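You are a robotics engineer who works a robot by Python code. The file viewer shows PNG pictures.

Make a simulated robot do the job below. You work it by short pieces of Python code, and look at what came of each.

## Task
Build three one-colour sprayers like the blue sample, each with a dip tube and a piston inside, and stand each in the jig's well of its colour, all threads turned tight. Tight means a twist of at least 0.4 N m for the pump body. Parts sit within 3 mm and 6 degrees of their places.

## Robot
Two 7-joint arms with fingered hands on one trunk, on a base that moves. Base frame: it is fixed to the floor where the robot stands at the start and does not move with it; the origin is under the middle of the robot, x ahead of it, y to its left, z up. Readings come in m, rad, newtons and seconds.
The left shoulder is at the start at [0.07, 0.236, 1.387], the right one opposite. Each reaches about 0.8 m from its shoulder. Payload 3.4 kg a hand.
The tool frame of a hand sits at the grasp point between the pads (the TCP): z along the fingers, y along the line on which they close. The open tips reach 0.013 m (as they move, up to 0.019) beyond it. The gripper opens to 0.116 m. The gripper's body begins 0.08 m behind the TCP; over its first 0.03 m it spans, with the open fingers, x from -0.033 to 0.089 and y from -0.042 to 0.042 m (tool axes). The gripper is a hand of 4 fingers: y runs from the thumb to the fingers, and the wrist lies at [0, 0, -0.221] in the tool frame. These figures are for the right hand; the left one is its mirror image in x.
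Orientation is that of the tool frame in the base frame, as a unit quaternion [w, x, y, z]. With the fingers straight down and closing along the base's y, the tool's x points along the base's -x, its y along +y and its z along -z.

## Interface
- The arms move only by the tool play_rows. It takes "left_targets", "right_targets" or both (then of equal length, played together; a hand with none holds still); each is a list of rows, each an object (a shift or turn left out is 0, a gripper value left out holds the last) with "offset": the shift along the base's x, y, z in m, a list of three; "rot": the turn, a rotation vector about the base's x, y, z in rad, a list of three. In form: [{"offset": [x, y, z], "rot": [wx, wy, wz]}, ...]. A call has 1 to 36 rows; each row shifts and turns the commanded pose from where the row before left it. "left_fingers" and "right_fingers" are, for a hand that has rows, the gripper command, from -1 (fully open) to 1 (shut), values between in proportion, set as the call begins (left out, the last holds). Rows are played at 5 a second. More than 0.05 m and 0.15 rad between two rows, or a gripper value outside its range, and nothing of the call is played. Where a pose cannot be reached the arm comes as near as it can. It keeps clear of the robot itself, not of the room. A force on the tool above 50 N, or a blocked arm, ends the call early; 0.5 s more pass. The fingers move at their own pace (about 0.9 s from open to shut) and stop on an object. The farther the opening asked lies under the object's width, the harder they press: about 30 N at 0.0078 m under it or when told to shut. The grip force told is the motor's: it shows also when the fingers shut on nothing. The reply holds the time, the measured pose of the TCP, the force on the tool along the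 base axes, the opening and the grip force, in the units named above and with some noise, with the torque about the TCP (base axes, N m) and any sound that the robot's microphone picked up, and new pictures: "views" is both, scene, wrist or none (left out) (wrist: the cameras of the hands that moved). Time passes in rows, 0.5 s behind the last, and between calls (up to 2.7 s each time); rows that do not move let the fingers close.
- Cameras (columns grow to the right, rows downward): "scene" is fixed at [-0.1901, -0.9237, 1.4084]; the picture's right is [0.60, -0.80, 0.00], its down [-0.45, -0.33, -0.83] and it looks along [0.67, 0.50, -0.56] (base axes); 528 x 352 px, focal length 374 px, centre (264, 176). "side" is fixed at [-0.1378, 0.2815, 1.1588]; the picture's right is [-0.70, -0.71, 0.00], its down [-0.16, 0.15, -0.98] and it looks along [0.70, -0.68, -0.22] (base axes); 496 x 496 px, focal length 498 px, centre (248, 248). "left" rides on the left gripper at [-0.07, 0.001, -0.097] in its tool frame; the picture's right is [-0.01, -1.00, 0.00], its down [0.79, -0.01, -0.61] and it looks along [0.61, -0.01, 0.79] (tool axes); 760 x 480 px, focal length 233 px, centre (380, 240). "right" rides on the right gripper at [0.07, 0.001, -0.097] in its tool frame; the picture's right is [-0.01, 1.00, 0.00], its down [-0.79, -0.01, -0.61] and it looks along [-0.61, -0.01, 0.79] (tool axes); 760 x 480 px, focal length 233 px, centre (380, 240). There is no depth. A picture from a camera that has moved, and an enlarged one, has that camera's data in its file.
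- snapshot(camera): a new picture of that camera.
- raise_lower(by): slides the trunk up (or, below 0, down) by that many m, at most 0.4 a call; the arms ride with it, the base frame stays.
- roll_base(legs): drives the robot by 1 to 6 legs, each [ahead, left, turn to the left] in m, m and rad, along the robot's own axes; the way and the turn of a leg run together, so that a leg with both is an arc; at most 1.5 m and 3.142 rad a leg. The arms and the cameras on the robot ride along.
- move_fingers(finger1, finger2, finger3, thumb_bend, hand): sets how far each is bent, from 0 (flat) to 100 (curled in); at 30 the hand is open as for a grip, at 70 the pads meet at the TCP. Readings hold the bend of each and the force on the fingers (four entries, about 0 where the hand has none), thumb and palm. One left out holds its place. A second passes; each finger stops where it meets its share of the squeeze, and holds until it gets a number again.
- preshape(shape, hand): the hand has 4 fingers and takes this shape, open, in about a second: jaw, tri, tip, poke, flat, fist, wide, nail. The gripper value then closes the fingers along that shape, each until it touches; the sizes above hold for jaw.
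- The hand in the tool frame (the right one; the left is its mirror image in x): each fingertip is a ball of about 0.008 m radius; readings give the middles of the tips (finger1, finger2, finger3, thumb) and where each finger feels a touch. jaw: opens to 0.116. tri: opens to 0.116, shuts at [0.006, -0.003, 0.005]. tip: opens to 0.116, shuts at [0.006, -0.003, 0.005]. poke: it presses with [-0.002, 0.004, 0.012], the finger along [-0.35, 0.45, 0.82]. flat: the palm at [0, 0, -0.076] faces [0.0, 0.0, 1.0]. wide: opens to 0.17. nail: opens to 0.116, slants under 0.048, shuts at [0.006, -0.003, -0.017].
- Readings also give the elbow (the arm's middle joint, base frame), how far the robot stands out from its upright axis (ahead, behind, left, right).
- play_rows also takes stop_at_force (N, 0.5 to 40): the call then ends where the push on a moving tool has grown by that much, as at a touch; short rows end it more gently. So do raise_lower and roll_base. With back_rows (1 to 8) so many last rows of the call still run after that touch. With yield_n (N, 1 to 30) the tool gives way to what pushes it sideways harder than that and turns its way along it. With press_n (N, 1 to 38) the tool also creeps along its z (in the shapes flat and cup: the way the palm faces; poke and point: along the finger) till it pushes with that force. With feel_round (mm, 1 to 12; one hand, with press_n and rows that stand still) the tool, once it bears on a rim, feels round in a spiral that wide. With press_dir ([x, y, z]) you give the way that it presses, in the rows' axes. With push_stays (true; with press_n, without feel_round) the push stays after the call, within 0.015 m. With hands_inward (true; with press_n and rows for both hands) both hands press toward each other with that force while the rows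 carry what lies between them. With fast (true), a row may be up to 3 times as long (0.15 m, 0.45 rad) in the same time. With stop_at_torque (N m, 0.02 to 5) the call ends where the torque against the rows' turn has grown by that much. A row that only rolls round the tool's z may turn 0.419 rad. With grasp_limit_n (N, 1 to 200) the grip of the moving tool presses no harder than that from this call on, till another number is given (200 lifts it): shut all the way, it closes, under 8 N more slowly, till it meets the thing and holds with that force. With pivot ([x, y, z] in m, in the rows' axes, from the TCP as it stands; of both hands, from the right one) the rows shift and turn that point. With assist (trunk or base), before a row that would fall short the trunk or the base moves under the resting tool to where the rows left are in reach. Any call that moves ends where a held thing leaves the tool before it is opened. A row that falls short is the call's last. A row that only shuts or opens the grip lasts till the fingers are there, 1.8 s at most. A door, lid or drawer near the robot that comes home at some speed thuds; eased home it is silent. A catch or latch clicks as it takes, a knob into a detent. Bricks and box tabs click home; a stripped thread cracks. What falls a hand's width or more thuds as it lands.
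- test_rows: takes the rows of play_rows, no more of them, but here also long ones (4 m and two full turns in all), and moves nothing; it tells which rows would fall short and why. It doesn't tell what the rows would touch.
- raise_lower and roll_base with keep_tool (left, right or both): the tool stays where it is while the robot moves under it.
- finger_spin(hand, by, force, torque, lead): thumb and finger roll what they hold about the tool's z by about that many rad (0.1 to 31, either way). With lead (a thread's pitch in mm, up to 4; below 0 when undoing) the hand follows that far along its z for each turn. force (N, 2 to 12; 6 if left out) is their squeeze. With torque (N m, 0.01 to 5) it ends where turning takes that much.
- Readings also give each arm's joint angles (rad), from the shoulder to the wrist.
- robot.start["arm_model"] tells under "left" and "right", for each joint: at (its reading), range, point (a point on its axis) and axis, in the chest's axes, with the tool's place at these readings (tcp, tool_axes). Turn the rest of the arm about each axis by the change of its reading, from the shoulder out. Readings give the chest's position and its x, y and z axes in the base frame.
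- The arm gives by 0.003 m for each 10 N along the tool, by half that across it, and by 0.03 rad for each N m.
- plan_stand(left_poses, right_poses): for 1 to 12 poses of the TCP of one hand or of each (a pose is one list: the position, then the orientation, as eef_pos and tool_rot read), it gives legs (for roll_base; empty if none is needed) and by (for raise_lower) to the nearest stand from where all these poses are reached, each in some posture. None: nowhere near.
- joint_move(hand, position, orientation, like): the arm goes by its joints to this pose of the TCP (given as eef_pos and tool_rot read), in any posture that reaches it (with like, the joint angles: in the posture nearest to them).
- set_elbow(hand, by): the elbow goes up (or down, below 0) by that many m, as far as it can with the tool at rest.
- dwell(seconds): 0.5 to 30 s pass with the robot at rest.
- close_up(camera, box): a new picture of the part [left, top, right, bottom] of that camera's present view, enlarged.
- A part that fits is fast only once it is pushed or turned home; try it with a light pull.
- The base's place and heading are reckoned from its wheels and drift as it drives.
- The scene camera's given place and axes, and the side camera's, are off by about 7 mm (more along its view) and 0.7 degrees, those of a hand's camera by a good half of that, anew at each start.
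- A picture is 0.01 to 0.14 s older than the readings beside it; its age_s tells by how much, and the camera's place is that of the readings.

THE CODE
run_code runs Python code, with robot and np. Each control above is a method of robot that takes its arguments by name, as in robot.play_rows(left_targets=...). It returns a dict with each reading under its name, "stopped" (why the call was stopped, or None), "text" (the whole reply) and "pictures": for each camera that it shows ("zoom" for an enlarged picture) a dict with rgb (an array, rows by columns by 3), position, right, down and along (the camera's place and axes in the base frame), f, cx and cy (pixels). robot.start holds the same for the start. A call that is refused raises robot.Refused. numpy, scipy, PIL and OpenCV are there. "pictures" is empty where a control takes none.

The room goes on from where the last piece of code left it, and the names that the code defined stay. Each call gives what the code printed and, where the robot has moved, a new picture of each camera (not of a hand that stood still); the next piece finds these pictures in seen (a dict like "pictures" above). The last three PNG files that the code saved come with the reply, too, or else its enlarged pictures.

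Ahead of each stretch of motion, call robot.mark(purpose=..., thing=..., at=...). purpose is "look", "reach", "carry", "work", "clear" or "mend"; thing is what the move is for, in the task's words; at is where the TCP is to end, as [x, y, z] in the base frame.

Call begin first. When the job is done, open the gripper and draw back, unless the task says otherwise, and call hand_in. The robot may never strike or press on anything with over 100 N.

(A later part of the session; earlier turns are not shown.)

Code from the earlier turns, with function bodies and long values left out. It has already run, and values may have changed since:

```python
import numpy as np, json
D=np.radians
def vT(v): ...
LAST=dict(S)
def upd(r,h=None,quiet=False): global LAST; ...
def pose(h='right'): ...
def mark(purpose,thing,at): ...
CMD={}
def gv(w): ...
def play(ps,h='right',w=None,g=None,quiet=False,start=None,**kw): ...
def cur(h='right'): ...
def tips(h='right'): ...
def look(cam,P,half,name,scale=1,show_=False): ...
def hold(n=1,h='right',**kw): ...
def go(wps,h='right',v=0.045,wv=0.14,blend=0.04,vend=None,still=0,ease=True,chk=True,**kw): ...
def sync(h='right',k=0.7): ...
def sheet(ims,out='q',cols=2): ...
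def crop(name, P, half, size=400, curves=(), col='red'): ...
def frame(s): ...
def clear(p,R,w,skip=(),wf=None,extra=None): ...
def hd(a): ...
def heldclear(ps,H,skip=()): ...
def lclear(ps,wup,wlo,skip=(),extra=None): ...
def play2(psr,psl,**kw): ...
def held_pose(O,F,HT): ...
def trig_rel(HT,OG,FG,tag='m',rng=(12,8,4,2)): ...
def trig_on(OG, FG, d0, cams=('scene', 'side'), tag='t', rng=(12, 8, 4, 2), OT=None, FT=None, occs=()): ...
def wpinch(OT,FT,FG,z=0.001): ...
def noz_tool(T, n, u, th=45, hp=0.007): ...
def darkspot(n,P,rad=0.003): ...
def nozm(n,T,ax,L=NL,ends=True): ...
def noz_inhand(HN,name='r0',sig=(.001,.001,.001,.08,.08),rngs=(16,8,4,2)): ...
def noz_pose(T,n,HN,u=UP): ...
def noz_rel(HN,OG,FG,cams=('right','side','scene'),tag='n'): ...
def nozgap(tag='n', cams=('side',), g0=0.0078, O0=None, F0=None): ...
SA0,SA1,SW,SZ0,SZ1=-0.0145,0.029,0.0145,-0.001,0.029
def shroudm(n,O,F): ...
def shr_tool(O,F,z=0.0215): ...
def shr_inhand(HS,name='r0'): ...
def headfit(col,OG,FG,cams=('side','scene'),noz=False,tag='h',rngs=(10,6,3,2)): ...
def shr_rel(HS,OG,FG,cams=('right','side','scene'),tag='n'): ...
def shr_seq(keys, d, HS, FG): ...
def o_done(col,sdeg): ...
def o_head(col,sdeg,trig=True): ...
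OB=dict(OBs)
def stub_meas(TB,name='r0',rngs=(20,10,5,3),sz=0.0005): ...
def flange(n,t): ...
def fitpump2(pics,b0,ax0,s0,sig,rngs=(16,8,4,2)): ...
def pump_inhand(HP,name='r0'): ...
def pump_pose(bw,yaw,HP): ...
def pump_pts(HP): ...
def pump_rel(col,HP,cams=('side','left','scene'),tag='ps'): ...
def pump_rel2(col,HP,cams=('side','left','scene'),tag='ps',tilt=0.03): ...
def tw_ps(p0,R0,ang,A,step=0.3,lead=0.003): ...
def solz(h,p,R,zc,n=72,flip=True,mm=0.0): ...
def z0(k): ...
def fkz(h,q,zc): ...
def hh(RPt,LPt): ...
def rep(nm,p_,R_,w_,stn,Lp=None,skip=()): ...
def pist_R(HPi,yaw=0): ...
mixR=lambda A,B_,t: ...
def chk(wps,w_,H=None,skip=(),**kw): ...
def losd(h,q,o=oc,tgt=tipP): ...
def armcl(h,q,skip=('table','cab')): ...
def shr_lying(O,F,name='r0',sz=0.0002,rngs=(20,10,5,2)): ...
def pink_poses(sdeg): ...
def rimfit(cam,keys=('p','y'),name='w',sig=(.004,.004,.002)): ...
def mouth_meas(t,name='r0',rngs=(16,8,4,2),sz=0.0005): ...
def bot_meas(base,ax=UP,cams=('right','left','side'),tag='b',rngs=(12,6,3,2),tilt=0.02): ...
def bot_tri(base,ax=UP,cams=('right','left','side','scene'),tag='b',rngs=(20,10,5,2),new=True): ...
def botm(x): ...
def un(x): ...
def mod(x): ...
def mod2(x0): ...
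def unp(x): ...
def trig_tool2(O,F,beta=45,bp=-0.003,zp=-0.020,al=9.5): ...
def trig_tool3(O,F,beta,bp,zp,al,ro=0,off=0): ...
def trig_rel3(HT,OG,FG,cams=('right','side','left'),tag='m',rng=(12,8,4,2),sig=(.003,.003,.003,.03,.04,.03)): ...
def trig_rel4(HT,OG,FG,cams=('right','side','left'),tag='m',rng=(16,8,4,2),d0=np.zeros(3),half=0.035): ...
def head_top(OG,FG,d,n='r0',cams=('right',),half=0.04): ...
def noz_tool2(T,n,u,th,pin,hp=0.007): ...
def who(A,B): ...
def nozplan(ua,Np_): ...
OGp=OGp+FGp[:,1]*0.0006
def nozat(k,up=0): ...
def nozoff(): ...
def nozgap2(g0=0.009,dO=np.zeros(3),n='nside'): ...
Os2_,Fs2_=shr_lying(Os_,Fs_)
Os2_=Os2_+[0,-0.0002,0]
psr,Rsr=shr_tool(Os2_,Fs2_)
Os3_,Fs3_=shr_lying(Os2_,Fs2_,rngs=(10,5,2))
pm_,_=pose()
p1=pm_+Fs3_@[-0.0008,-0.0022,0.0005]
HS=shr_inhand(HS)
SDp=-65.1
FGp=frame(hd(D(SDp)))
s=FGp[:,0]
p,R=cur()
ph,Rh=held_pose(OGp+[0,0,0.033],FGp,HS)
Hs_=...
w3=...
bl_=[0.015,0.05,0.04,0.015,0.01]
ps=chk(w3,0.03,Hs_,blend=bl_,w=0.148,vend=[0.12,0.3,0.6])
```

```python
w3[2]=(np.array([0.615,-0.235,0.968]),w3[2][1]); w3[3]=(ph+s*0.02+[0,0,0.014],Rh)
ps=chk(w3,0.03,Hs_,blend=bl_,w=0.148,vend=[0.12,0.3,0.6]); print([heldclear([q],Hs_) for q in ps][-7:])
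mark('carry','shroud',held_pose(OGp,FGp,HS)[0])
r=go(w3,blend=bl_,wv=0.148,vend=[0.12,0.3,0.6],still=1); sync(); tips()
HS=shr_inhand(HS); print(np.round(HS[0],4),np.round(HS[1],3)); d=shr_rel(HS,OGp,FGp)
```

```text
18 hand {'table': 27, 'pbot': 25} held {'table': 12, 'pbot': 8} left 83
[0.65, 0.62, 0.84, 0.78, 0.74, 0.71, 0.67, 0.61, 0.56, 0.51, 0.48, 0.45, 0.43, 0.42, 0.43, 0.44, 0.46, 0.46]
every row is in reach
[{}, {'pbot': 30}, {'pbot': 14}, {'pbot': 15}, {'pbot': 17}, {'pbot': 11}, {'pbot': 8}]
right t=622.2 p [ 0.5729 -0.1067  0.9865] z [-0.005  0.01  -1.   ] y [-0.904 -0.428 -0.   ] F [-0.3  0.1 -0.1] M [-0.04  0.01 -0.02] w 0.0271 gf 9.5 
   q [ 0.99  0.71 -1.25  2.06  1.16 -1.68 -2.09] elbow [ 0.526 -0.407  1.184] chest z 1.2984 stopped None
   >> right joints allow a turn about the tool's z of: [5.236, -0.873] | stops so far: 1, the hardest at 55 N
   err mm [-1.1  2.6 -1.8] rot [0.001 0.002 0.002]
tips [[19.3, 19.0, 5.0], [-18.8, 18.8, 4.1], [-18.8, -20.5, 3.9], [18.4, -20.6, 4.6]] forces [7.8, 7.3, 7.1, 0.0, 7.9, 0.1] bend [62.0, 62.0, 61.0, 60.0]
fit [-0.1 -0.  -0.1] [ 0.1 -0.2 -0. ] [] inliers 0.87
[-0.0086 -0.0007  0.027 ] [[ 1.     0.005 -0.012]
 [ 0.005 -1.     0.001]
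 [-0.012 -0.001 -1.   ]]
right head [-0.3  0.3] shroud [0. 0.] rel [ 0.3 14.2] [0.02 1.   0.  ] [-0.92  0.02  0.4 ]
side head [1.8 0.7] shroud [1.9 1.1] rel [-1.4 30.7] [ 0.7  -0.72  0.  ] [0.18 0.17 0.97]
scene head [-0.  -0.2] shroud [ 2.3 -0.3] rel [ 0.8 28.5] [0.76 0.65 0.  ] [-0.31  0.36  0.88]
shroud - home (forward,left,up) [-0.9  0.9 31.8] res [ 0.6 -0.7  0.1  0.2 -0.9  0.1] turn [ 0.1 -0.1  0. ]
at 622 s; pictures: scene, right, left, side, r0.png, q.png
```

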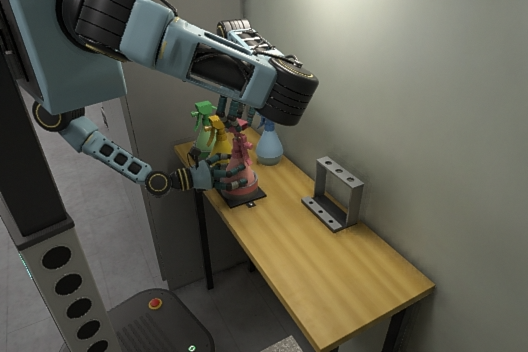

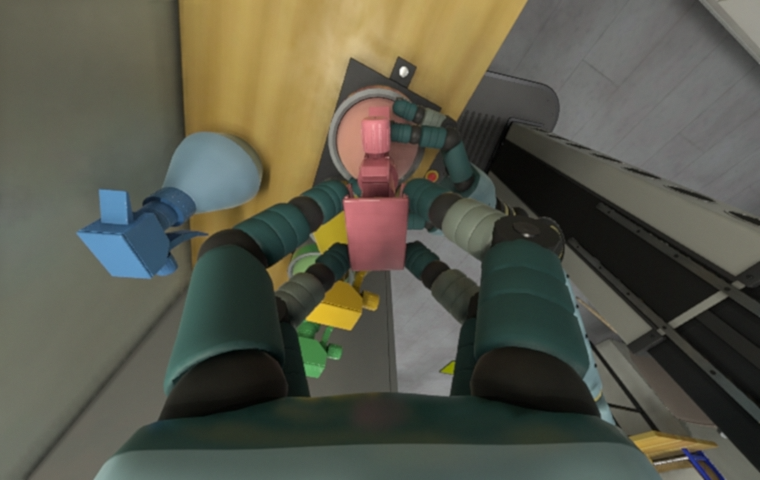

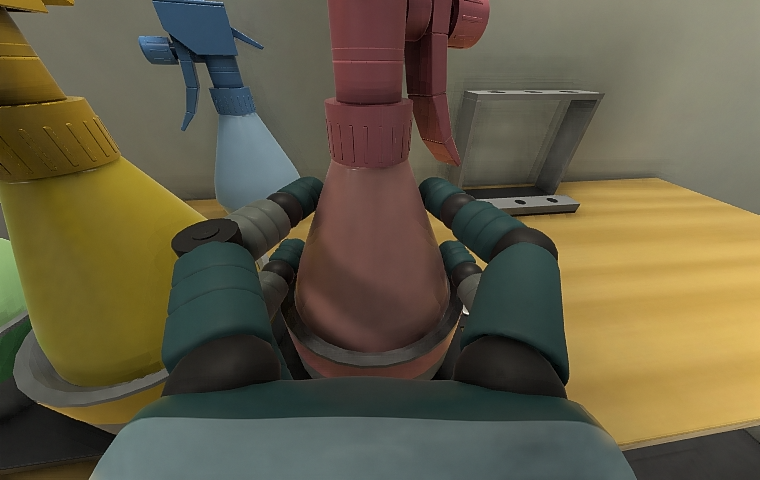

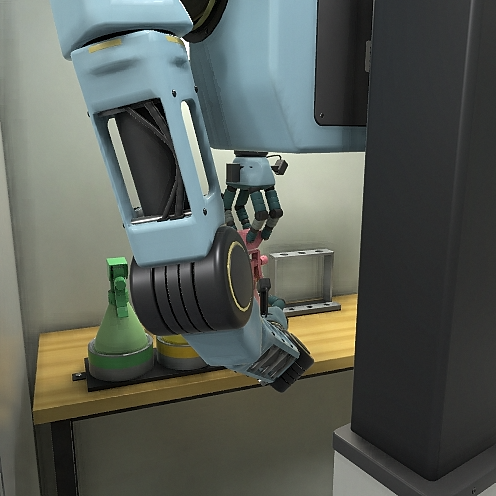

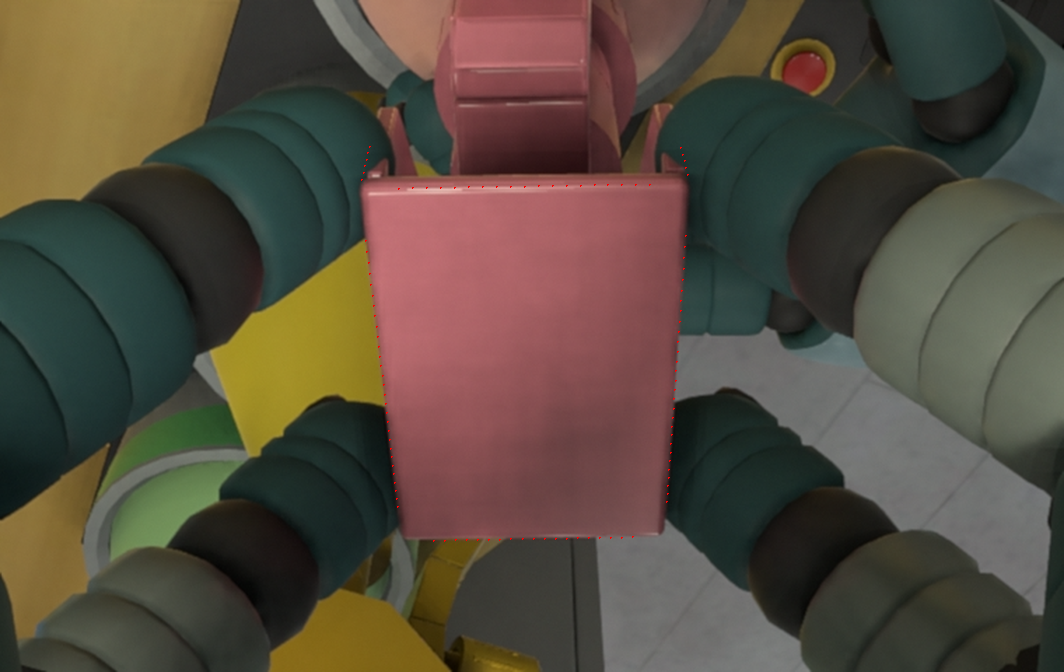

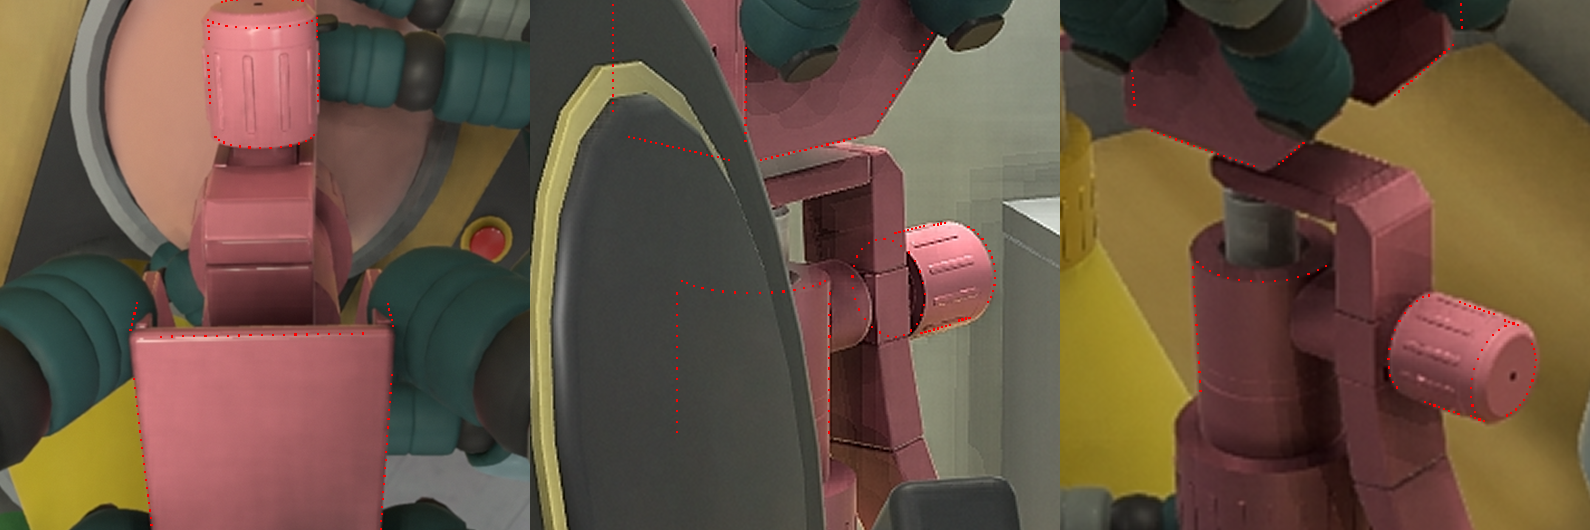

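```python
keys=[(-1,1.2,26,-0.5),(-1,1.8,20,-1.5),(-1,2,15,-2.2),(-1,2,12.3,-2.5),(-1,2,12.3,-2.5)]
ps=shr_seq(keys,d,HS,FGp); r=play(ps,stop_at_force=3); sync()
d=shr_rel(HS,OGp,FGp)
p,R=cur(); F=R@HS[1]; print('rim centre',np.round(1000*(FGp.T@(d+F@[0,0,SZ0])-[0,0,SZ0]),1),SZ0)
```

```text
right t=623.9 p [ 0.5774 -0.107   0.9674] z [-0.04  -0.009 -0.999] y [-0.904 -0.425  0.039] F [ 0.3 -0.3  0. ] M [ 0.06  0.05 -0.01] w 0.027 gf 9.2 
   q [ 0.98  0.69 -1.28  1.98  1.16 -1.67 -2.12] elbow [ 0.523 -0.404  1.175] chest z 1.2984 stopped None
   >> right joints allow a turn about the tool's z of: [5.236, -0.873] | stops so far: 1, the hardest at 55 N
   err mm [ 2.1 -0.6 -0.1] rot [-0.001 -0.006 -0.   ]
right head [-0.1  0.4] shroud [0. 0.] rel [2.5 5.9] [-0.1  1.   0. ] [-0.88 -0.08  0.46]
side head [1.9 0.6] shroud [2.9 1.6] rel [-1.4 12.9] [ 0.7  -0.72  0.  ] [0.18 0.17 0.97]
scene head [-0.  -0.4] shroud [ 2.3 -0.1] rel [ 3.  12.1] [0.76 0.65 0.  ] [-0.31  0.36  0.88]
shroud - home (forward,left,up) [ 0.6  2.8 13. ] res [ 0.2 -0.8 -0.2  0.2 -0.7  0.2] turn [-2.4 -0.1 -0. ]
rim centre [ 0.6  2.8 13. ] -0.001
at 624 s; pictures: scene, right, side, q.png
```

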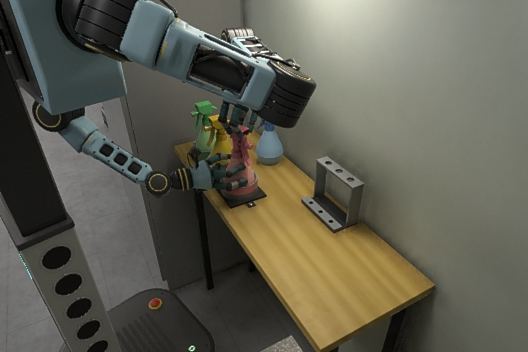

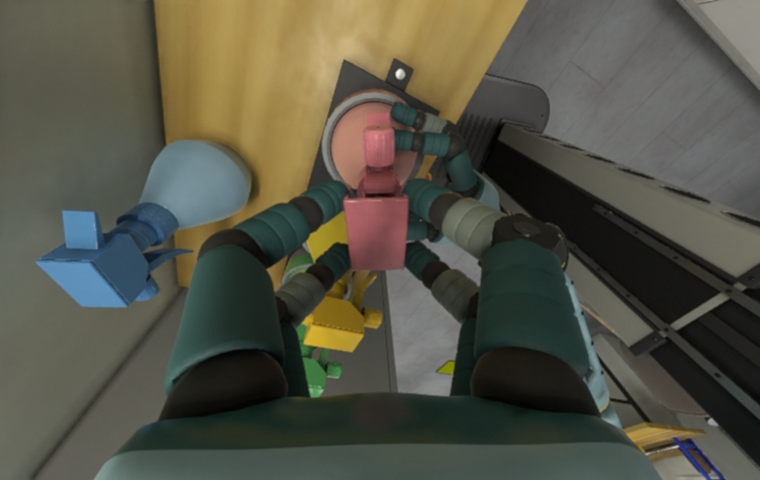

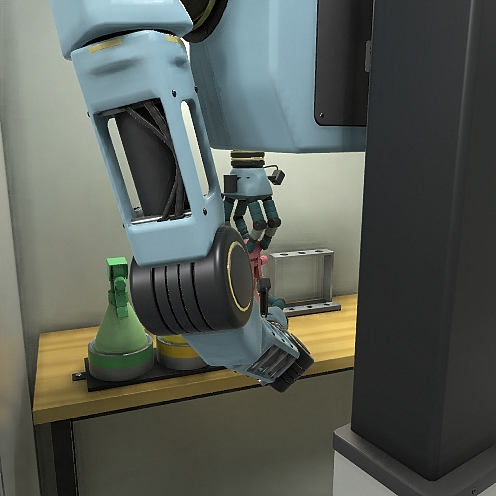

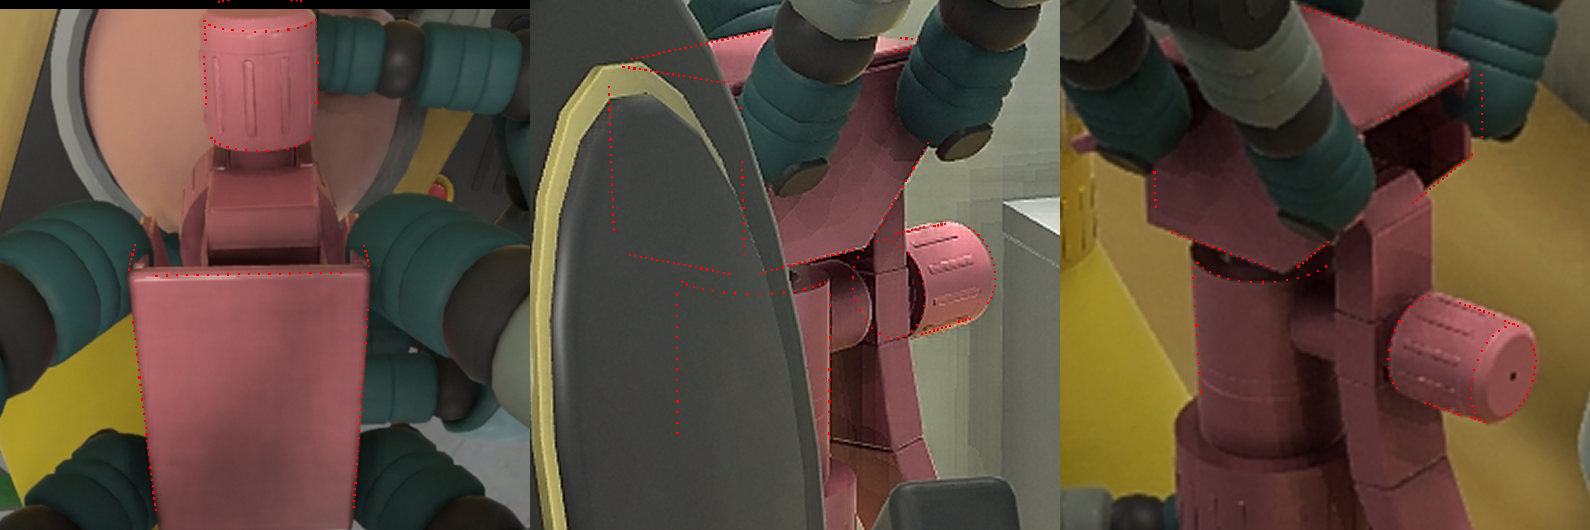

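```python
keys=[(-1,2,11.8,-2.8),(-1,2,10.3,-3.5),(-1,2,8.6,-5.5),(-1,.5,8.4,-5.5),(-1,-1,8.4,-5.5),(-1,-1.4,8,-4.5),(-1,-1.4,7,-2.5),(-1,-1.2,5.8,-.5),(-.5,-.5,4.5,0),(-.5,-.3,4.5,0)]
ps=shr_seq(keys,d,HS,FGp); r=play(ps,stop_at_force=5); sync(); tips()
HS=shr_inhand(HS); d=shr_rel(HS,OGp,FGp); print('F',np.round(FGp.T@vT(LAST['right_wrist_force']),1))
```

```text
right t=626.2 p [ 0.5711 -0.1062  0.9599] z [-0.009  0.005 -1.   ] y [-0.905 -0.425  0.006] F [0.1 0.2 0.3] M [ 0.03 -0.02  0.01] w 0.0266 gf 9.2 
   q [ 0.95  0.7  -1.29  2.02  1.1  -1.63 -2.1 ] elbow [ 0.518 -0.41   1.174] chest z 1.2984 stopped None
   >> right joints allow a turn about the tool's z of: [5.411, -0.873] | stops so far: 1, the hardest at 55 N
   err mm [-1.4  1.4  0.9] rot [-0.006  0.003 -0.001]
tips [[19.3, 19.0, 5.0], [-18.8, 18.8, 4.1], [-18.8, -20.5, 3.9], [18.4, -20.6, 4.6]] forces [7.8, 7.2, 7.5, 0.0, 8.2, 0.1] bend [62.0, 62.0, 61.0, 60.0]
fit [ 0.   0.  -0.1] [ 0.3 -0.2 -0. ] [] inliers 0.85
right head [ 0.1 -0.3] shroud [0. 0.] rel [-1.4  5.2] [0.04 1.   0.  ] [-0.88  0.03  0.47]
side head [1.9 0.6] shroud [3.  1.8] rel [-0.4  4.3] [ 0.7  -0.72  0.  ] [0.18 0.17 0.97]
scene head [-0.1 -0.3] shroud [1.8 0.1] rel [-1.5  4.7] [0.76 0.65 0.  ] [-0.31  0.36  0.88]
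shroud - home (forward,left,up) [-2.1 -1.1  5.3] res [ 0.3 -0.9 -0.3  0.2 -0.8  0.2] turn [ 0.2 -0.2 -0. ]
F [-0.1  0.2  0.3]
at 626 s; pictures: scene, right, side, r0.png, q.png
```

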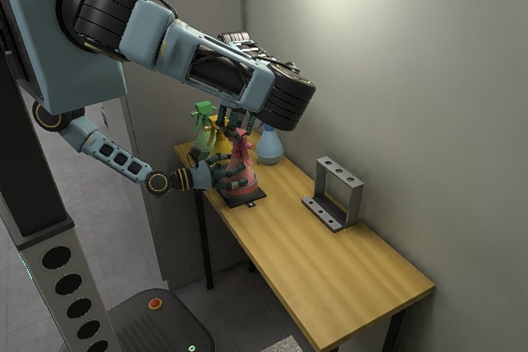

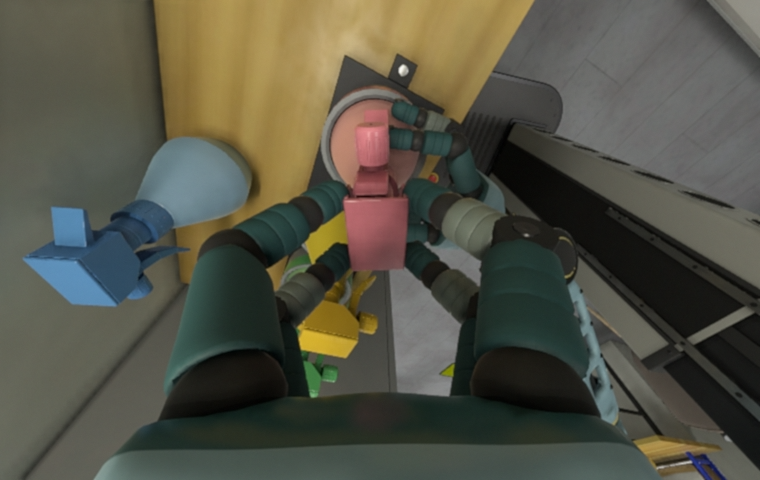

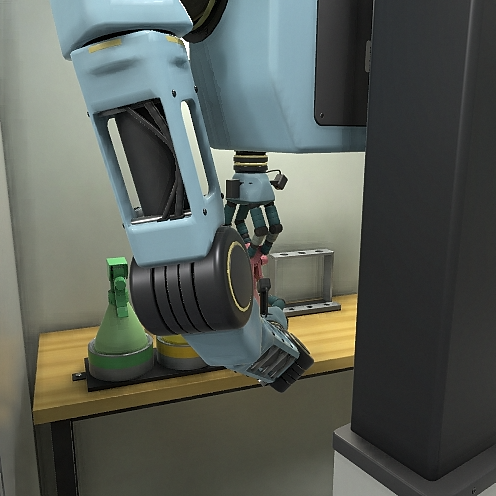

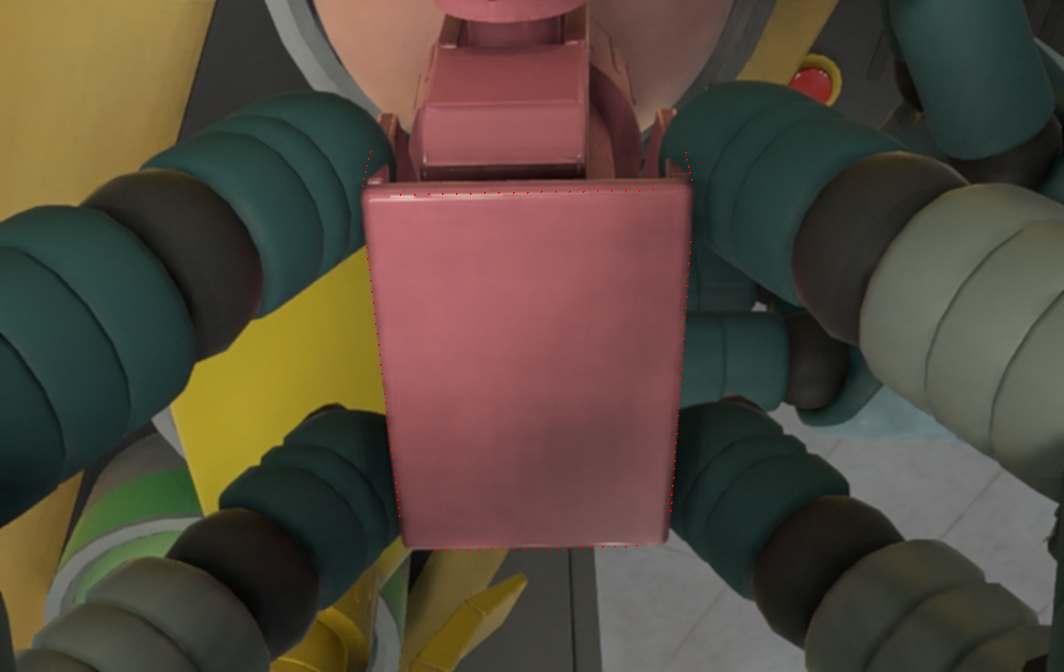

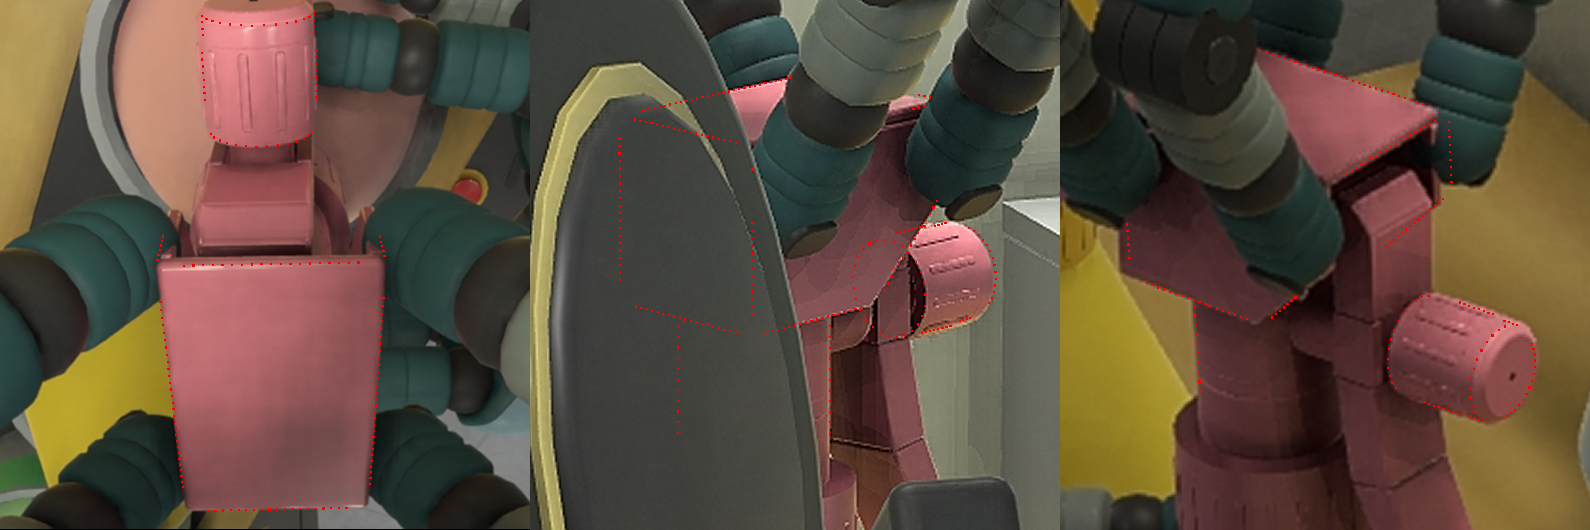

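```python
p,R=cur(); p1=p+FGp@[0.0016,0.0006,0]; P0s_=p.copy(); mark('work','shroud',p1-[0,0,0.0053])
ps=[(p1-[0,0,k],R) for k in (0.0005,0.002,0.0035,0.005,0.0065,0.008,0.0095,0.0105,0.0105)]
r=play(ps,stop_at_force=12); sync(); upd(r,'left',quiet=True); tips()
HS=shr_inhand(HS); d=shr_rel(HS,OGp,FGp); print('F',np.round(FGp.T@vT(LAST['right_wrist_force']),1))
```

```text
right t=628.2 p [ 0.5733 -0.1088  0.9545] z [-0.009  0.005 -1.   ] y [-0.905 -0.425  0.006] F [2.3 0.  7. ] M [-0.07 -0.01 -0.05] w 0.027 gf 9.0 
   q [ 0.94  0.71 -1.3   2.01  1.09 -1.62 -2.11] elbow [ 0.518 -0.413  1.175] chest z 1.2985 stopped None
   >> right joints allow a turn about the tool's z of: [5.411, -0.873] | heard: snap | stops so far: 1, the hardest at 55 N
   err mm [ 0.6 -1.   5.4] rot [-0.004  0.002 -0.   ]
tips [[18.9, 20.3, 3.7], [-18.8, 18.8, 4.1], [-18.8, -20.5, 3.9], [18.4, -20.6, 4.6]] forces [8.0, 7.6, 9.0, 0.0, 8.5, 0.0] bend [62.0, 62.0, 62.0, 60.0]
fit [-0.  -0.1  0.4] [ 0.3 -0.1  0.1] [] inliers 0.85
right head [0.1 0.2] shroud [0. 0.] rel [-0.7 -0.5] [0.03 1.   0.  ] [-0.86  0.02  0.5 ]
side head [2.1 0.7] shroud [3.6 2. ] rel [ 1.2 -1.1] [ 0.7  -0.72  0.  ] [0.18 0.17 0.97]
scene head [-0.  -0.2] shroud [ 2.2 -0. ] rel [ 1.1 -1.6] [0.76 0.65 0.  ] [-0.31  0.36  0.88]
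shroud - home (forward,left,up) [ 0.9 -0.5 -1. ] res [ 0.2 -0.9 -0.2  0.2 -0.7  0.3] turn [ 0.4 -0.4  0.1]
F [0.9 2.1 7. ]
at 628 s; pictures: scene, right, side, r0.png, q.png
```

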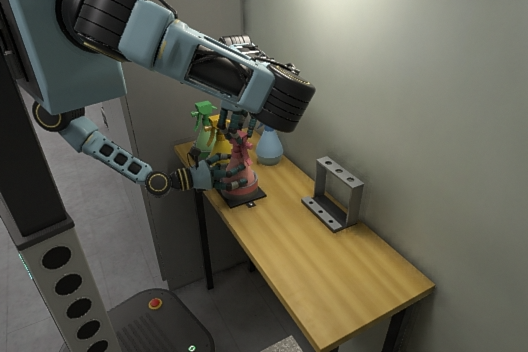

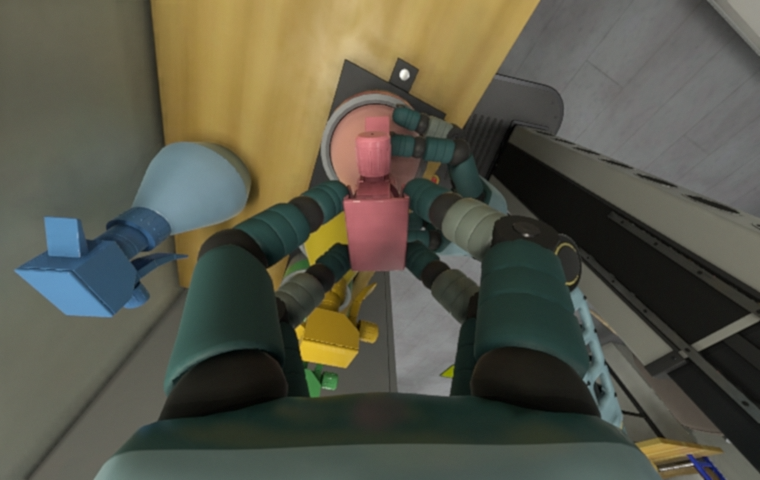

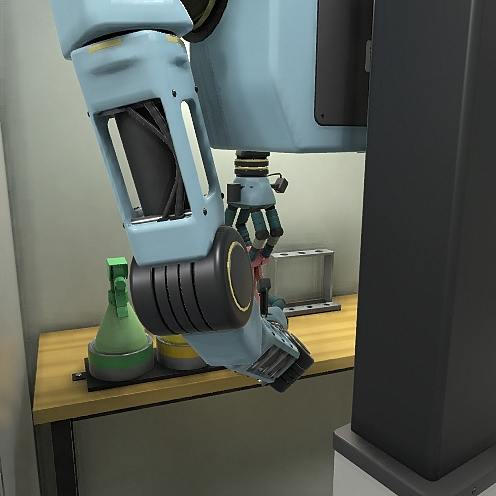

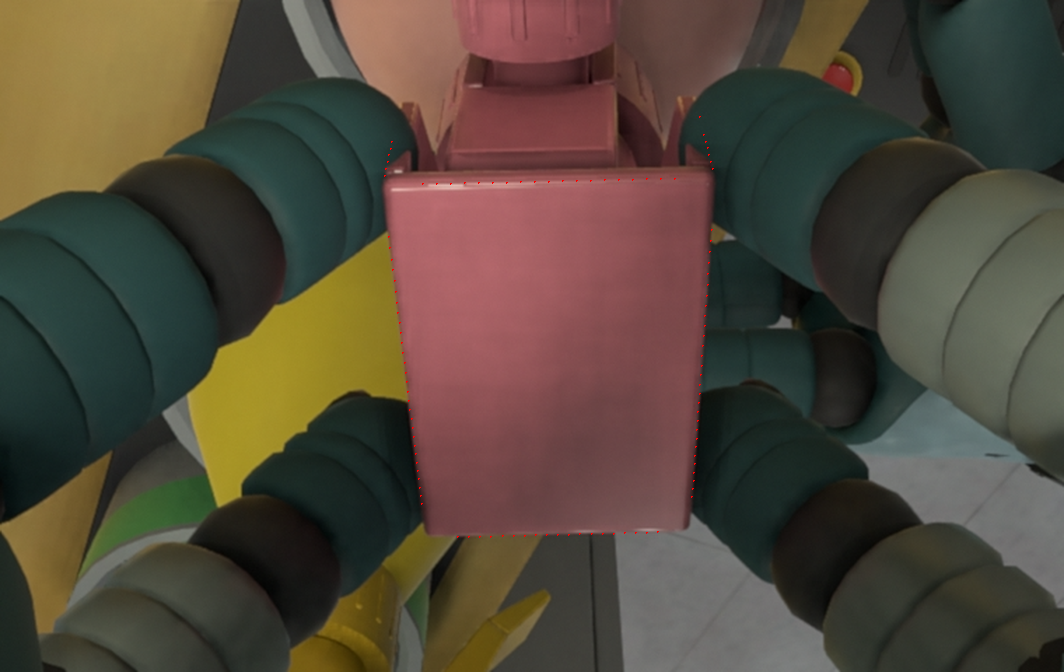

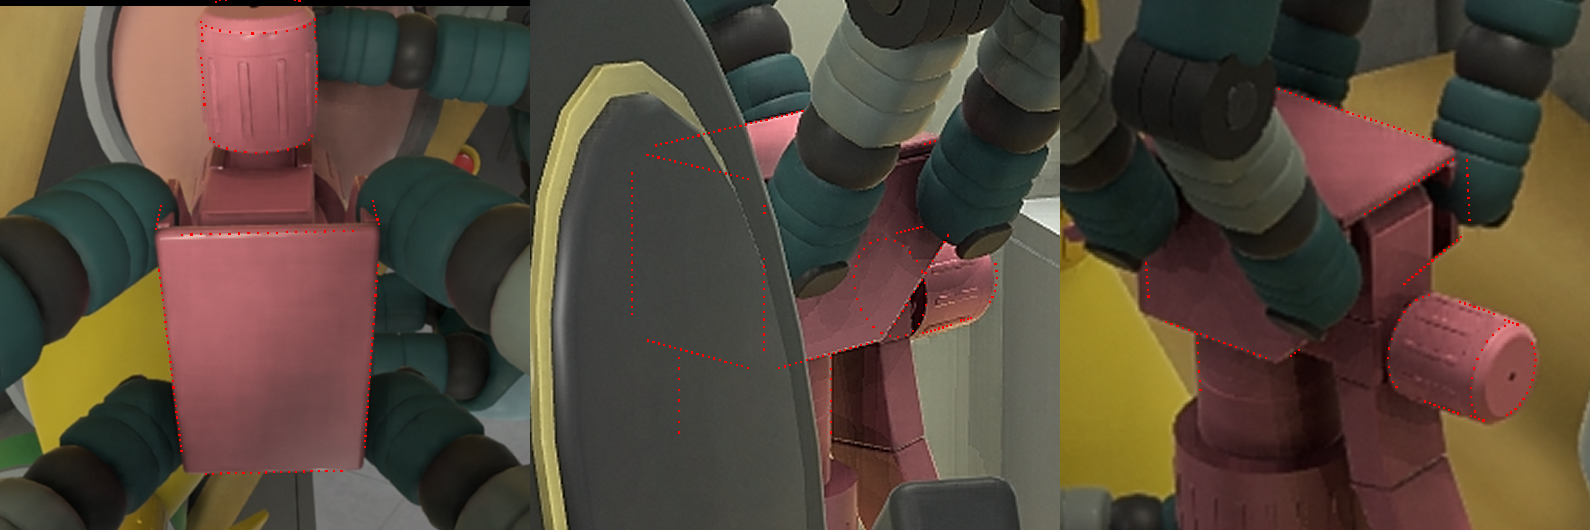

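```python
pm_,Rm__=pose(); p,R=cur(); p1=np.r_[pm_[:2],pm_[2]]+FGp@[0,0.0004,0]
ps=[(p1+[0,0,k],R) for k in (0.0,0.0018,0.0035,0.0035,0.0035)]
r=play(ps); upd(r,'left'); tips()
HS=shr_inhand(HS); d=shr_rel(HS,OGp,FGp,cams=('right','scene')); print('F',np.round(FGp.T@vT(LAST['right_wrist_force']),1),LAST.get('right_mean force'))
```

```text
right t=629.3 p [ 0.5726 -0.1092  0.9539] z [-0.009  0.004 -1.   ] y [-0.906 -0.423  0.007] F [ 0.8 -1.6  0.3] M [-0.03 -0.05 -0.03] w 0.027 gf 9.4 
   q [ 0.95  0.71 -1.3   2.02  1.09 -1.62 -2.11] elbow [ 0.518 -0.413  1.175] chest z 1.2983 stopped None
   >> right joints allow a turn about the tool's z of: [5.411, -0.873] | stops so far: 1, the hardest at 55 N
   err mm [-1.1 -0.6 -4.1] rot [-0.004  0.002 -0.003]
left t=629.3 p [ 0.5676 -0.1022  0.8471] z [ 0.991 -0.133  0.001] y [0.133 0.991 0.   ] F [0.3 0.3 3.9] M [ 0.   -0.01 -0.01] w 0.0521 gf 4.2 
   q [-0.16 -0.12 -0.87  1.01  0.69  0.8   0.83] elbow [0.172 0.099 1.033] chest z 1.2983 stopped None
   >> right joints allow a turn about the tool's z of: [5.411, -0.873] | stops so far: 1, the hardest at 55 N
tips [[18.5, 20.0, 5.2], [-19.2, 18.9, 4.5], [-18.8, -20.5, 3.9], [18.4, -20.6, 4.6]] forces [8.0, 7.3, 8.2, 0.0, 8.2, 0.0] bend [62.0, 62.0, 62.0, 60.0]
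fit [ 0.2 -0.  -0.2] [ 0.2 -0.2 -0. ] [] inliers 0.86
right head [0.3 0.9] shroud [0. 0.] rel [-0.4  0.8] [0.02 1.   0.  ] [-0.87  0.02  0.49]
scene head [-0.7 -0.1] shroud [ 0.7 -4.3] rel [ 1.  -1.7] [0.76 0.65 0.  ] [-0.31  0.36  0.88]
shroud - home (forward,left,up) [-0.2  0.1 -1.3] res [ 0.5 -1.2 -1.1  0.7] turn [ 0.6 -0.6  0.1]
F [1.8 0.1 0.3] [1.59, -0.61, -0.36]
at 629 s; pictures: scene, side, r0.png, q.png
```

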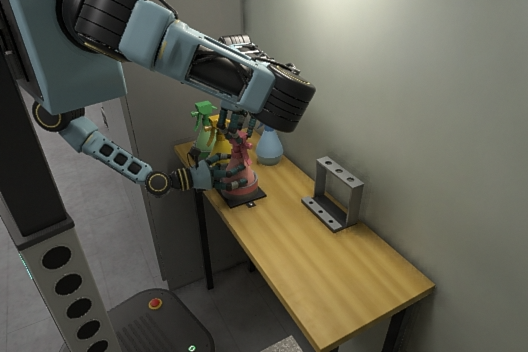

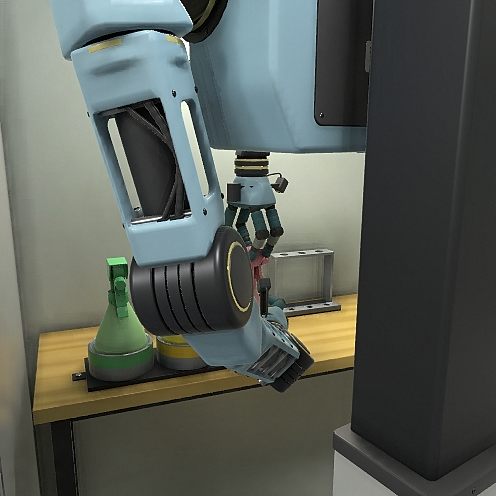

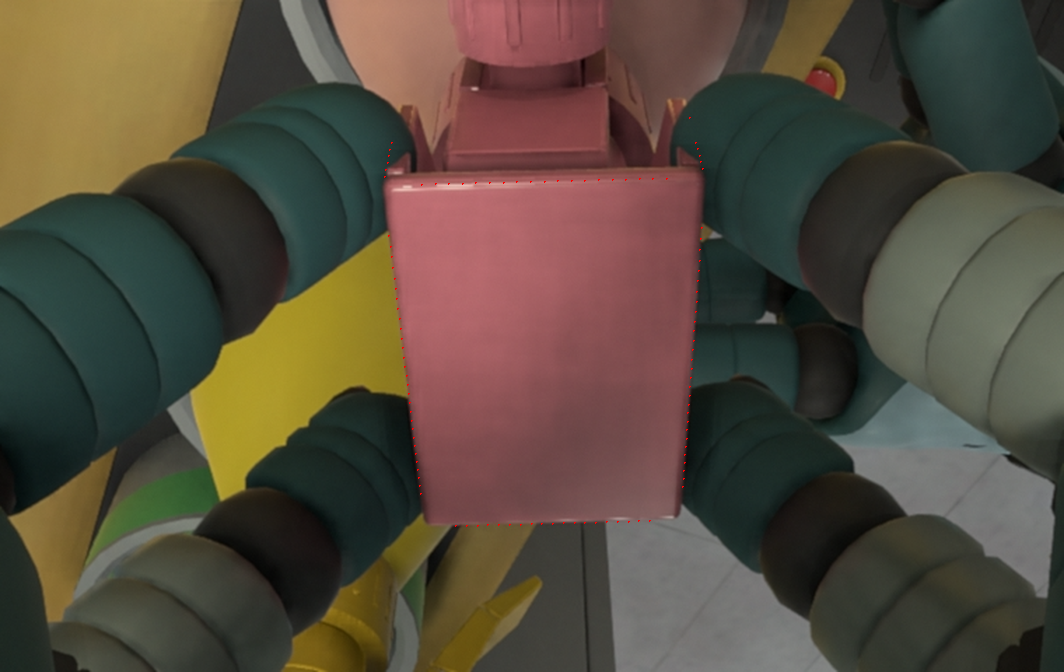

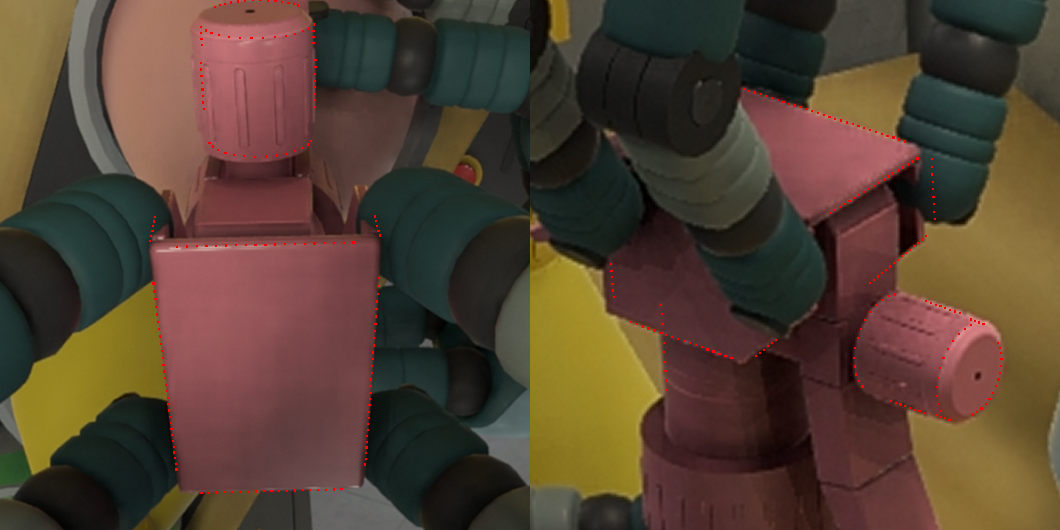

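```python
CMD['right']=None; p,R=pose(); CMD['right']=(p,R); PzN=p[2]
ps=[(p+[0,0,k]+s*0.0006,R) for k in (0.0015,0.003,0.003,0.003)]
r=play(ps); upd(r,'left'); tips()
p_,R_=pose(); CMDsave=CMD['right']; CMD['right']=(p_,R_); HS=shr_inhand(HS); d=shr_rel(HS,OGp,FGp,cams=('right','scene')); CMD['right']=CMDsave; print('F',np.round(FGp.T@vT(LAST['right_wrist_force']),1),LAST.get('right_mean force'))
```

```text
right t=630.3 p [ 0.5731 -0.1094  0.9556] z [-0.009  0.003 -1.   ] y [-0.905 -0.425  0.007] F [ 0.5  0.6 -6. ] M [-0.02  0.   -0.02] w 0.0271 gf 8.7 
   q [ 0.95  0.71 -1.3   2.02  1.1  -1.62 -2.11] elbow [ 0.518 -0.407  1.173] chest z 1.2984 stopped None
   >> right joints allow a turn about the tool's z of: [5.411, -0.873] | stops so far: 1, the hardest at 55 N
   err mm [ 0.3  0.3 -1.3] rot [ 0.    -0.     0.003]
left t=630.3 p [ 0.5689 -0.1033  0.8469] z [ 0.991 -0.133  0.001] y [0.133 0.991 0.   ] F [-0.5 -0.6  5.8] M [ 0.07 -0.04 -0.02] w 0.0521 gf 3.8 
   q [-0.16 -0.12 -0.87  1.01  0.69  0.8   0.83] elbow [0.172 0.099 1.033] chest z 1.2984 stopped None
   >> right joints allow a turn about the tool's z of: [5.411, -0.873] | stops so far: 1, the hardest at 55 N
tips [[18.5, 20.0, 5.2], [-19.2, 18.9, 4.5], [-18.8, -20.5, 3.9], [18.4, -20.6, 4.6]] forces [7.4, 6.8, 7.2, 0.1, 7.3, 0.0] bend [62.0, 62.0, 62.0, 61.0]
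fit [ 0.1 -0.1 -0.3] [ 0.2 -0.1  0.1] [] inliers 0.84
right head [-0.6  0. ] shroud [0. 0.] rel [-0.5 -0.3] [0.03 1.   0.  ] [-0.87  0.02  0.5 ]
scene head [-0.1  0.1] shroud [ 1.6 -1. ] rel [ 1.3 -1.6] [0.76 0.65 0.  ] [-0.31  0.36  0.88]
shroud - home (forward,left,up) [ 0.7 -0.1 -0.9] res [ 0.4 -0.8 -0.8  0.5] turn [ 0.6 -0.9  0.1]
F [-0.3  0.7 -6. ] [0.47, 0.37, -6.38]
at 630 s; pictures: scene, left, side, r0.png, q.png
```

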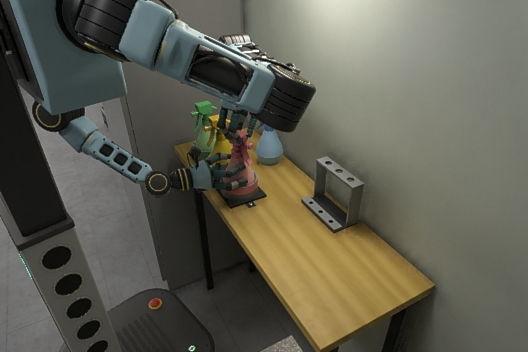

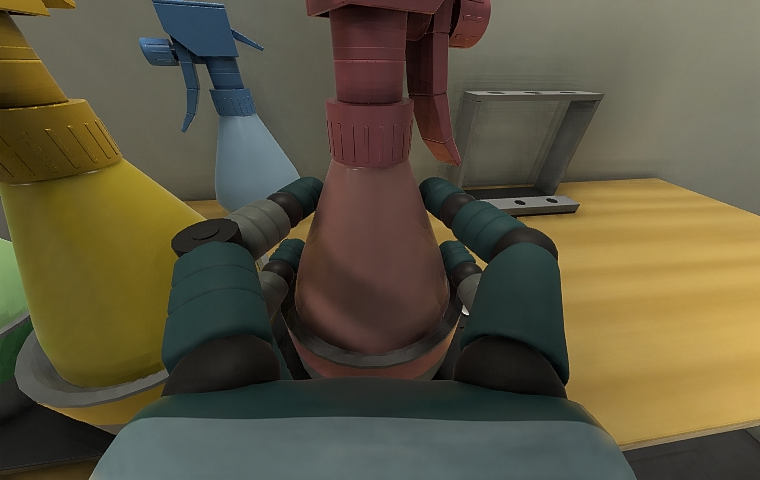

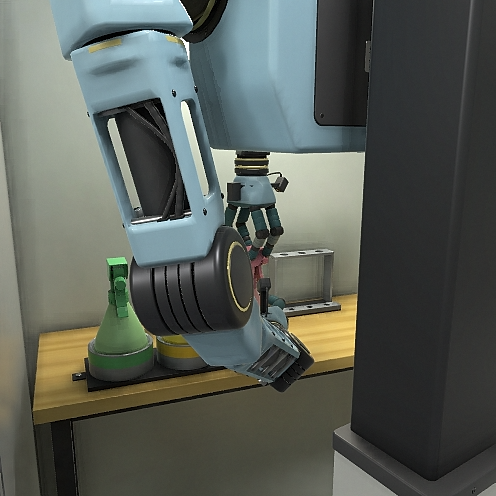

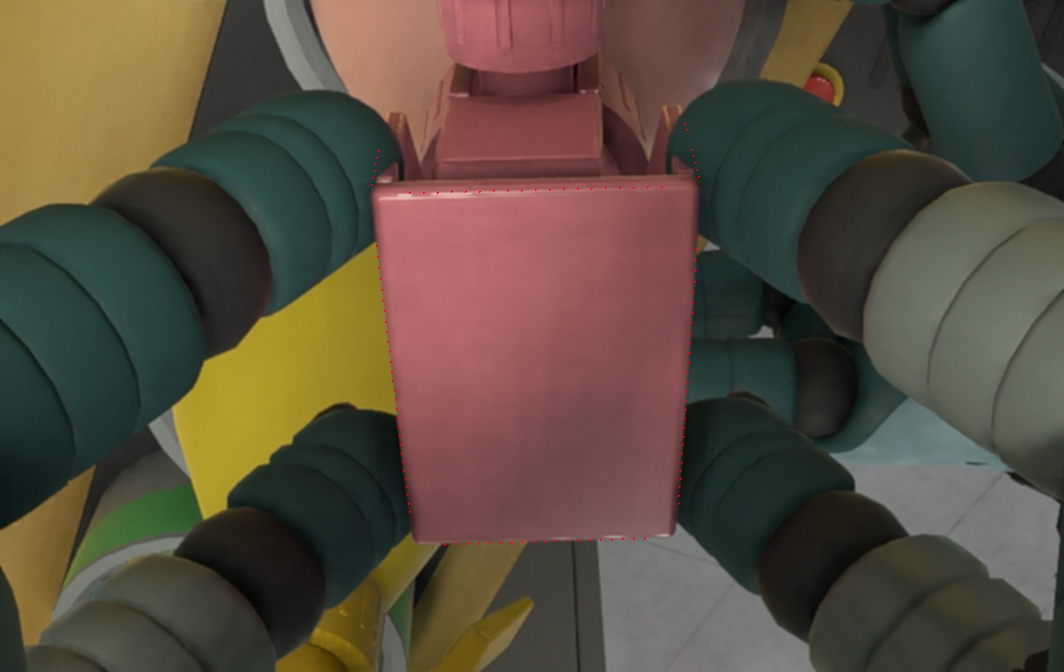

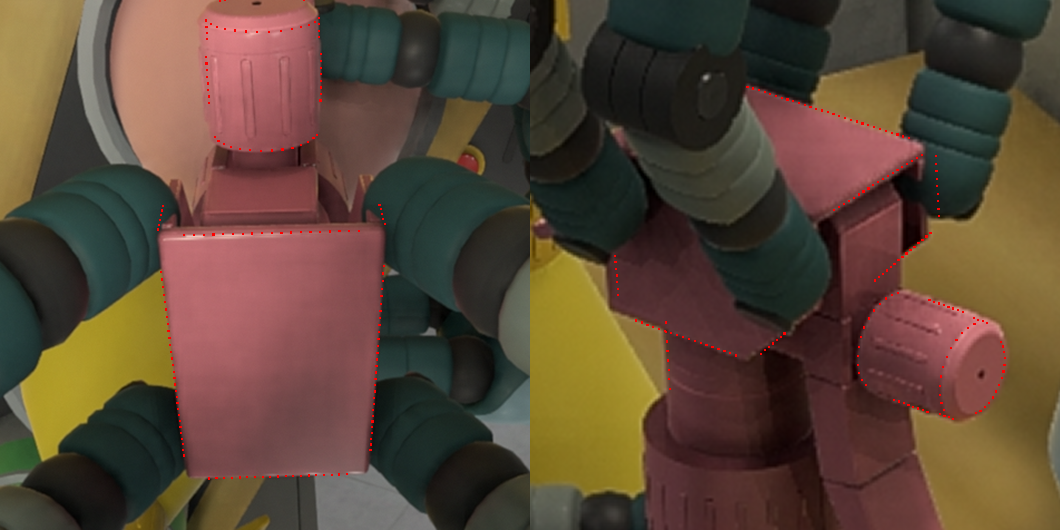

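```python
p,R=cur(); p1=p-[0,0,0.003]; mark('clear','sprayer',p1+[0,0,0.06])
r=play([(p1,R)],quiet=True)
r=play2([(p1,R)]*2,[cur('left')]*2,right_fingers=gv(0.046),left_fingers=gv(0.093)); tips(); tips('left')
OB['pbot']=o_done('p',SDp)
print(clear(*pose(),0.046)['pbot'],lclear([pose('left')],0.093,0.093))
```

```text
right t=632.8 p [ 0.5726 -0.1077  0.9532] z [-0.009  0.003 -1.   ] y [-0.905 -0.425  0.007] F [0.3 0.1 0.7] M [-0.04 -0.01 -0.01] w 0.0461 gf 0.0 
   q [ 0.94  0.71 -1.3   2.01  1.09 -1.62 -2.11] elbow [ 0.516 -0.41   1.172] chest z 1.2984 stopped None
   >> left joints allow a turn about the tool's z of: [0.0, -2.269] | right joints allow a turn about the tool's z of: [5.411, -0.873] | stops so far: 1, the hardest at 55 N
left t=632.8 p [ 0.5688 -0.1028  0.8451] z [ 0.991 -0.134  0.001] y [0.134 0.991 0.002] F [0.2 0.6 0.5] M [-0.02  0.01 -0.04] w 0.0946 gf 0.1 
   q [-0.16 -0.12 -0.87  1.01  0.69  0.8   0.83] elbow [0.17  0.097 1.028] chest z 1.2984 stopped None
   >> left joints allow a turn about the tool's z of: [0.0, -2.269] | right joints allow a turn about the tool's z of: [5.411, -0.873] | stops so far: 1, the hardest at 55 N
tips [[18.6, 31.1, 5.0], [-18.5, 30.1, 5.5], [-19.2, -30.7, 4.6], [19.8, -31.6, 4.6]] forces [0.0, 0.0, 0.1, 0.1, 0.0, 0.1] bend [54.0, 54.0, 54.0, 54.0]
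tips [[-19.1, 54.9, 4.5], [19.0, 53.8, 5.1], [19.0, -55.0, 5.1], [-18.6, -54.8, 5.2]] forces [0.0, 0.0, 0.0, 0.0, 0.0, 0.1] bend [38.0, 38.0, 38.0, 37.0]
0.008093427102159143 {'ybot': 8, 'wells': 5, 'pbot': 5}
at 633 s; pictures: scene, right, left, side
```

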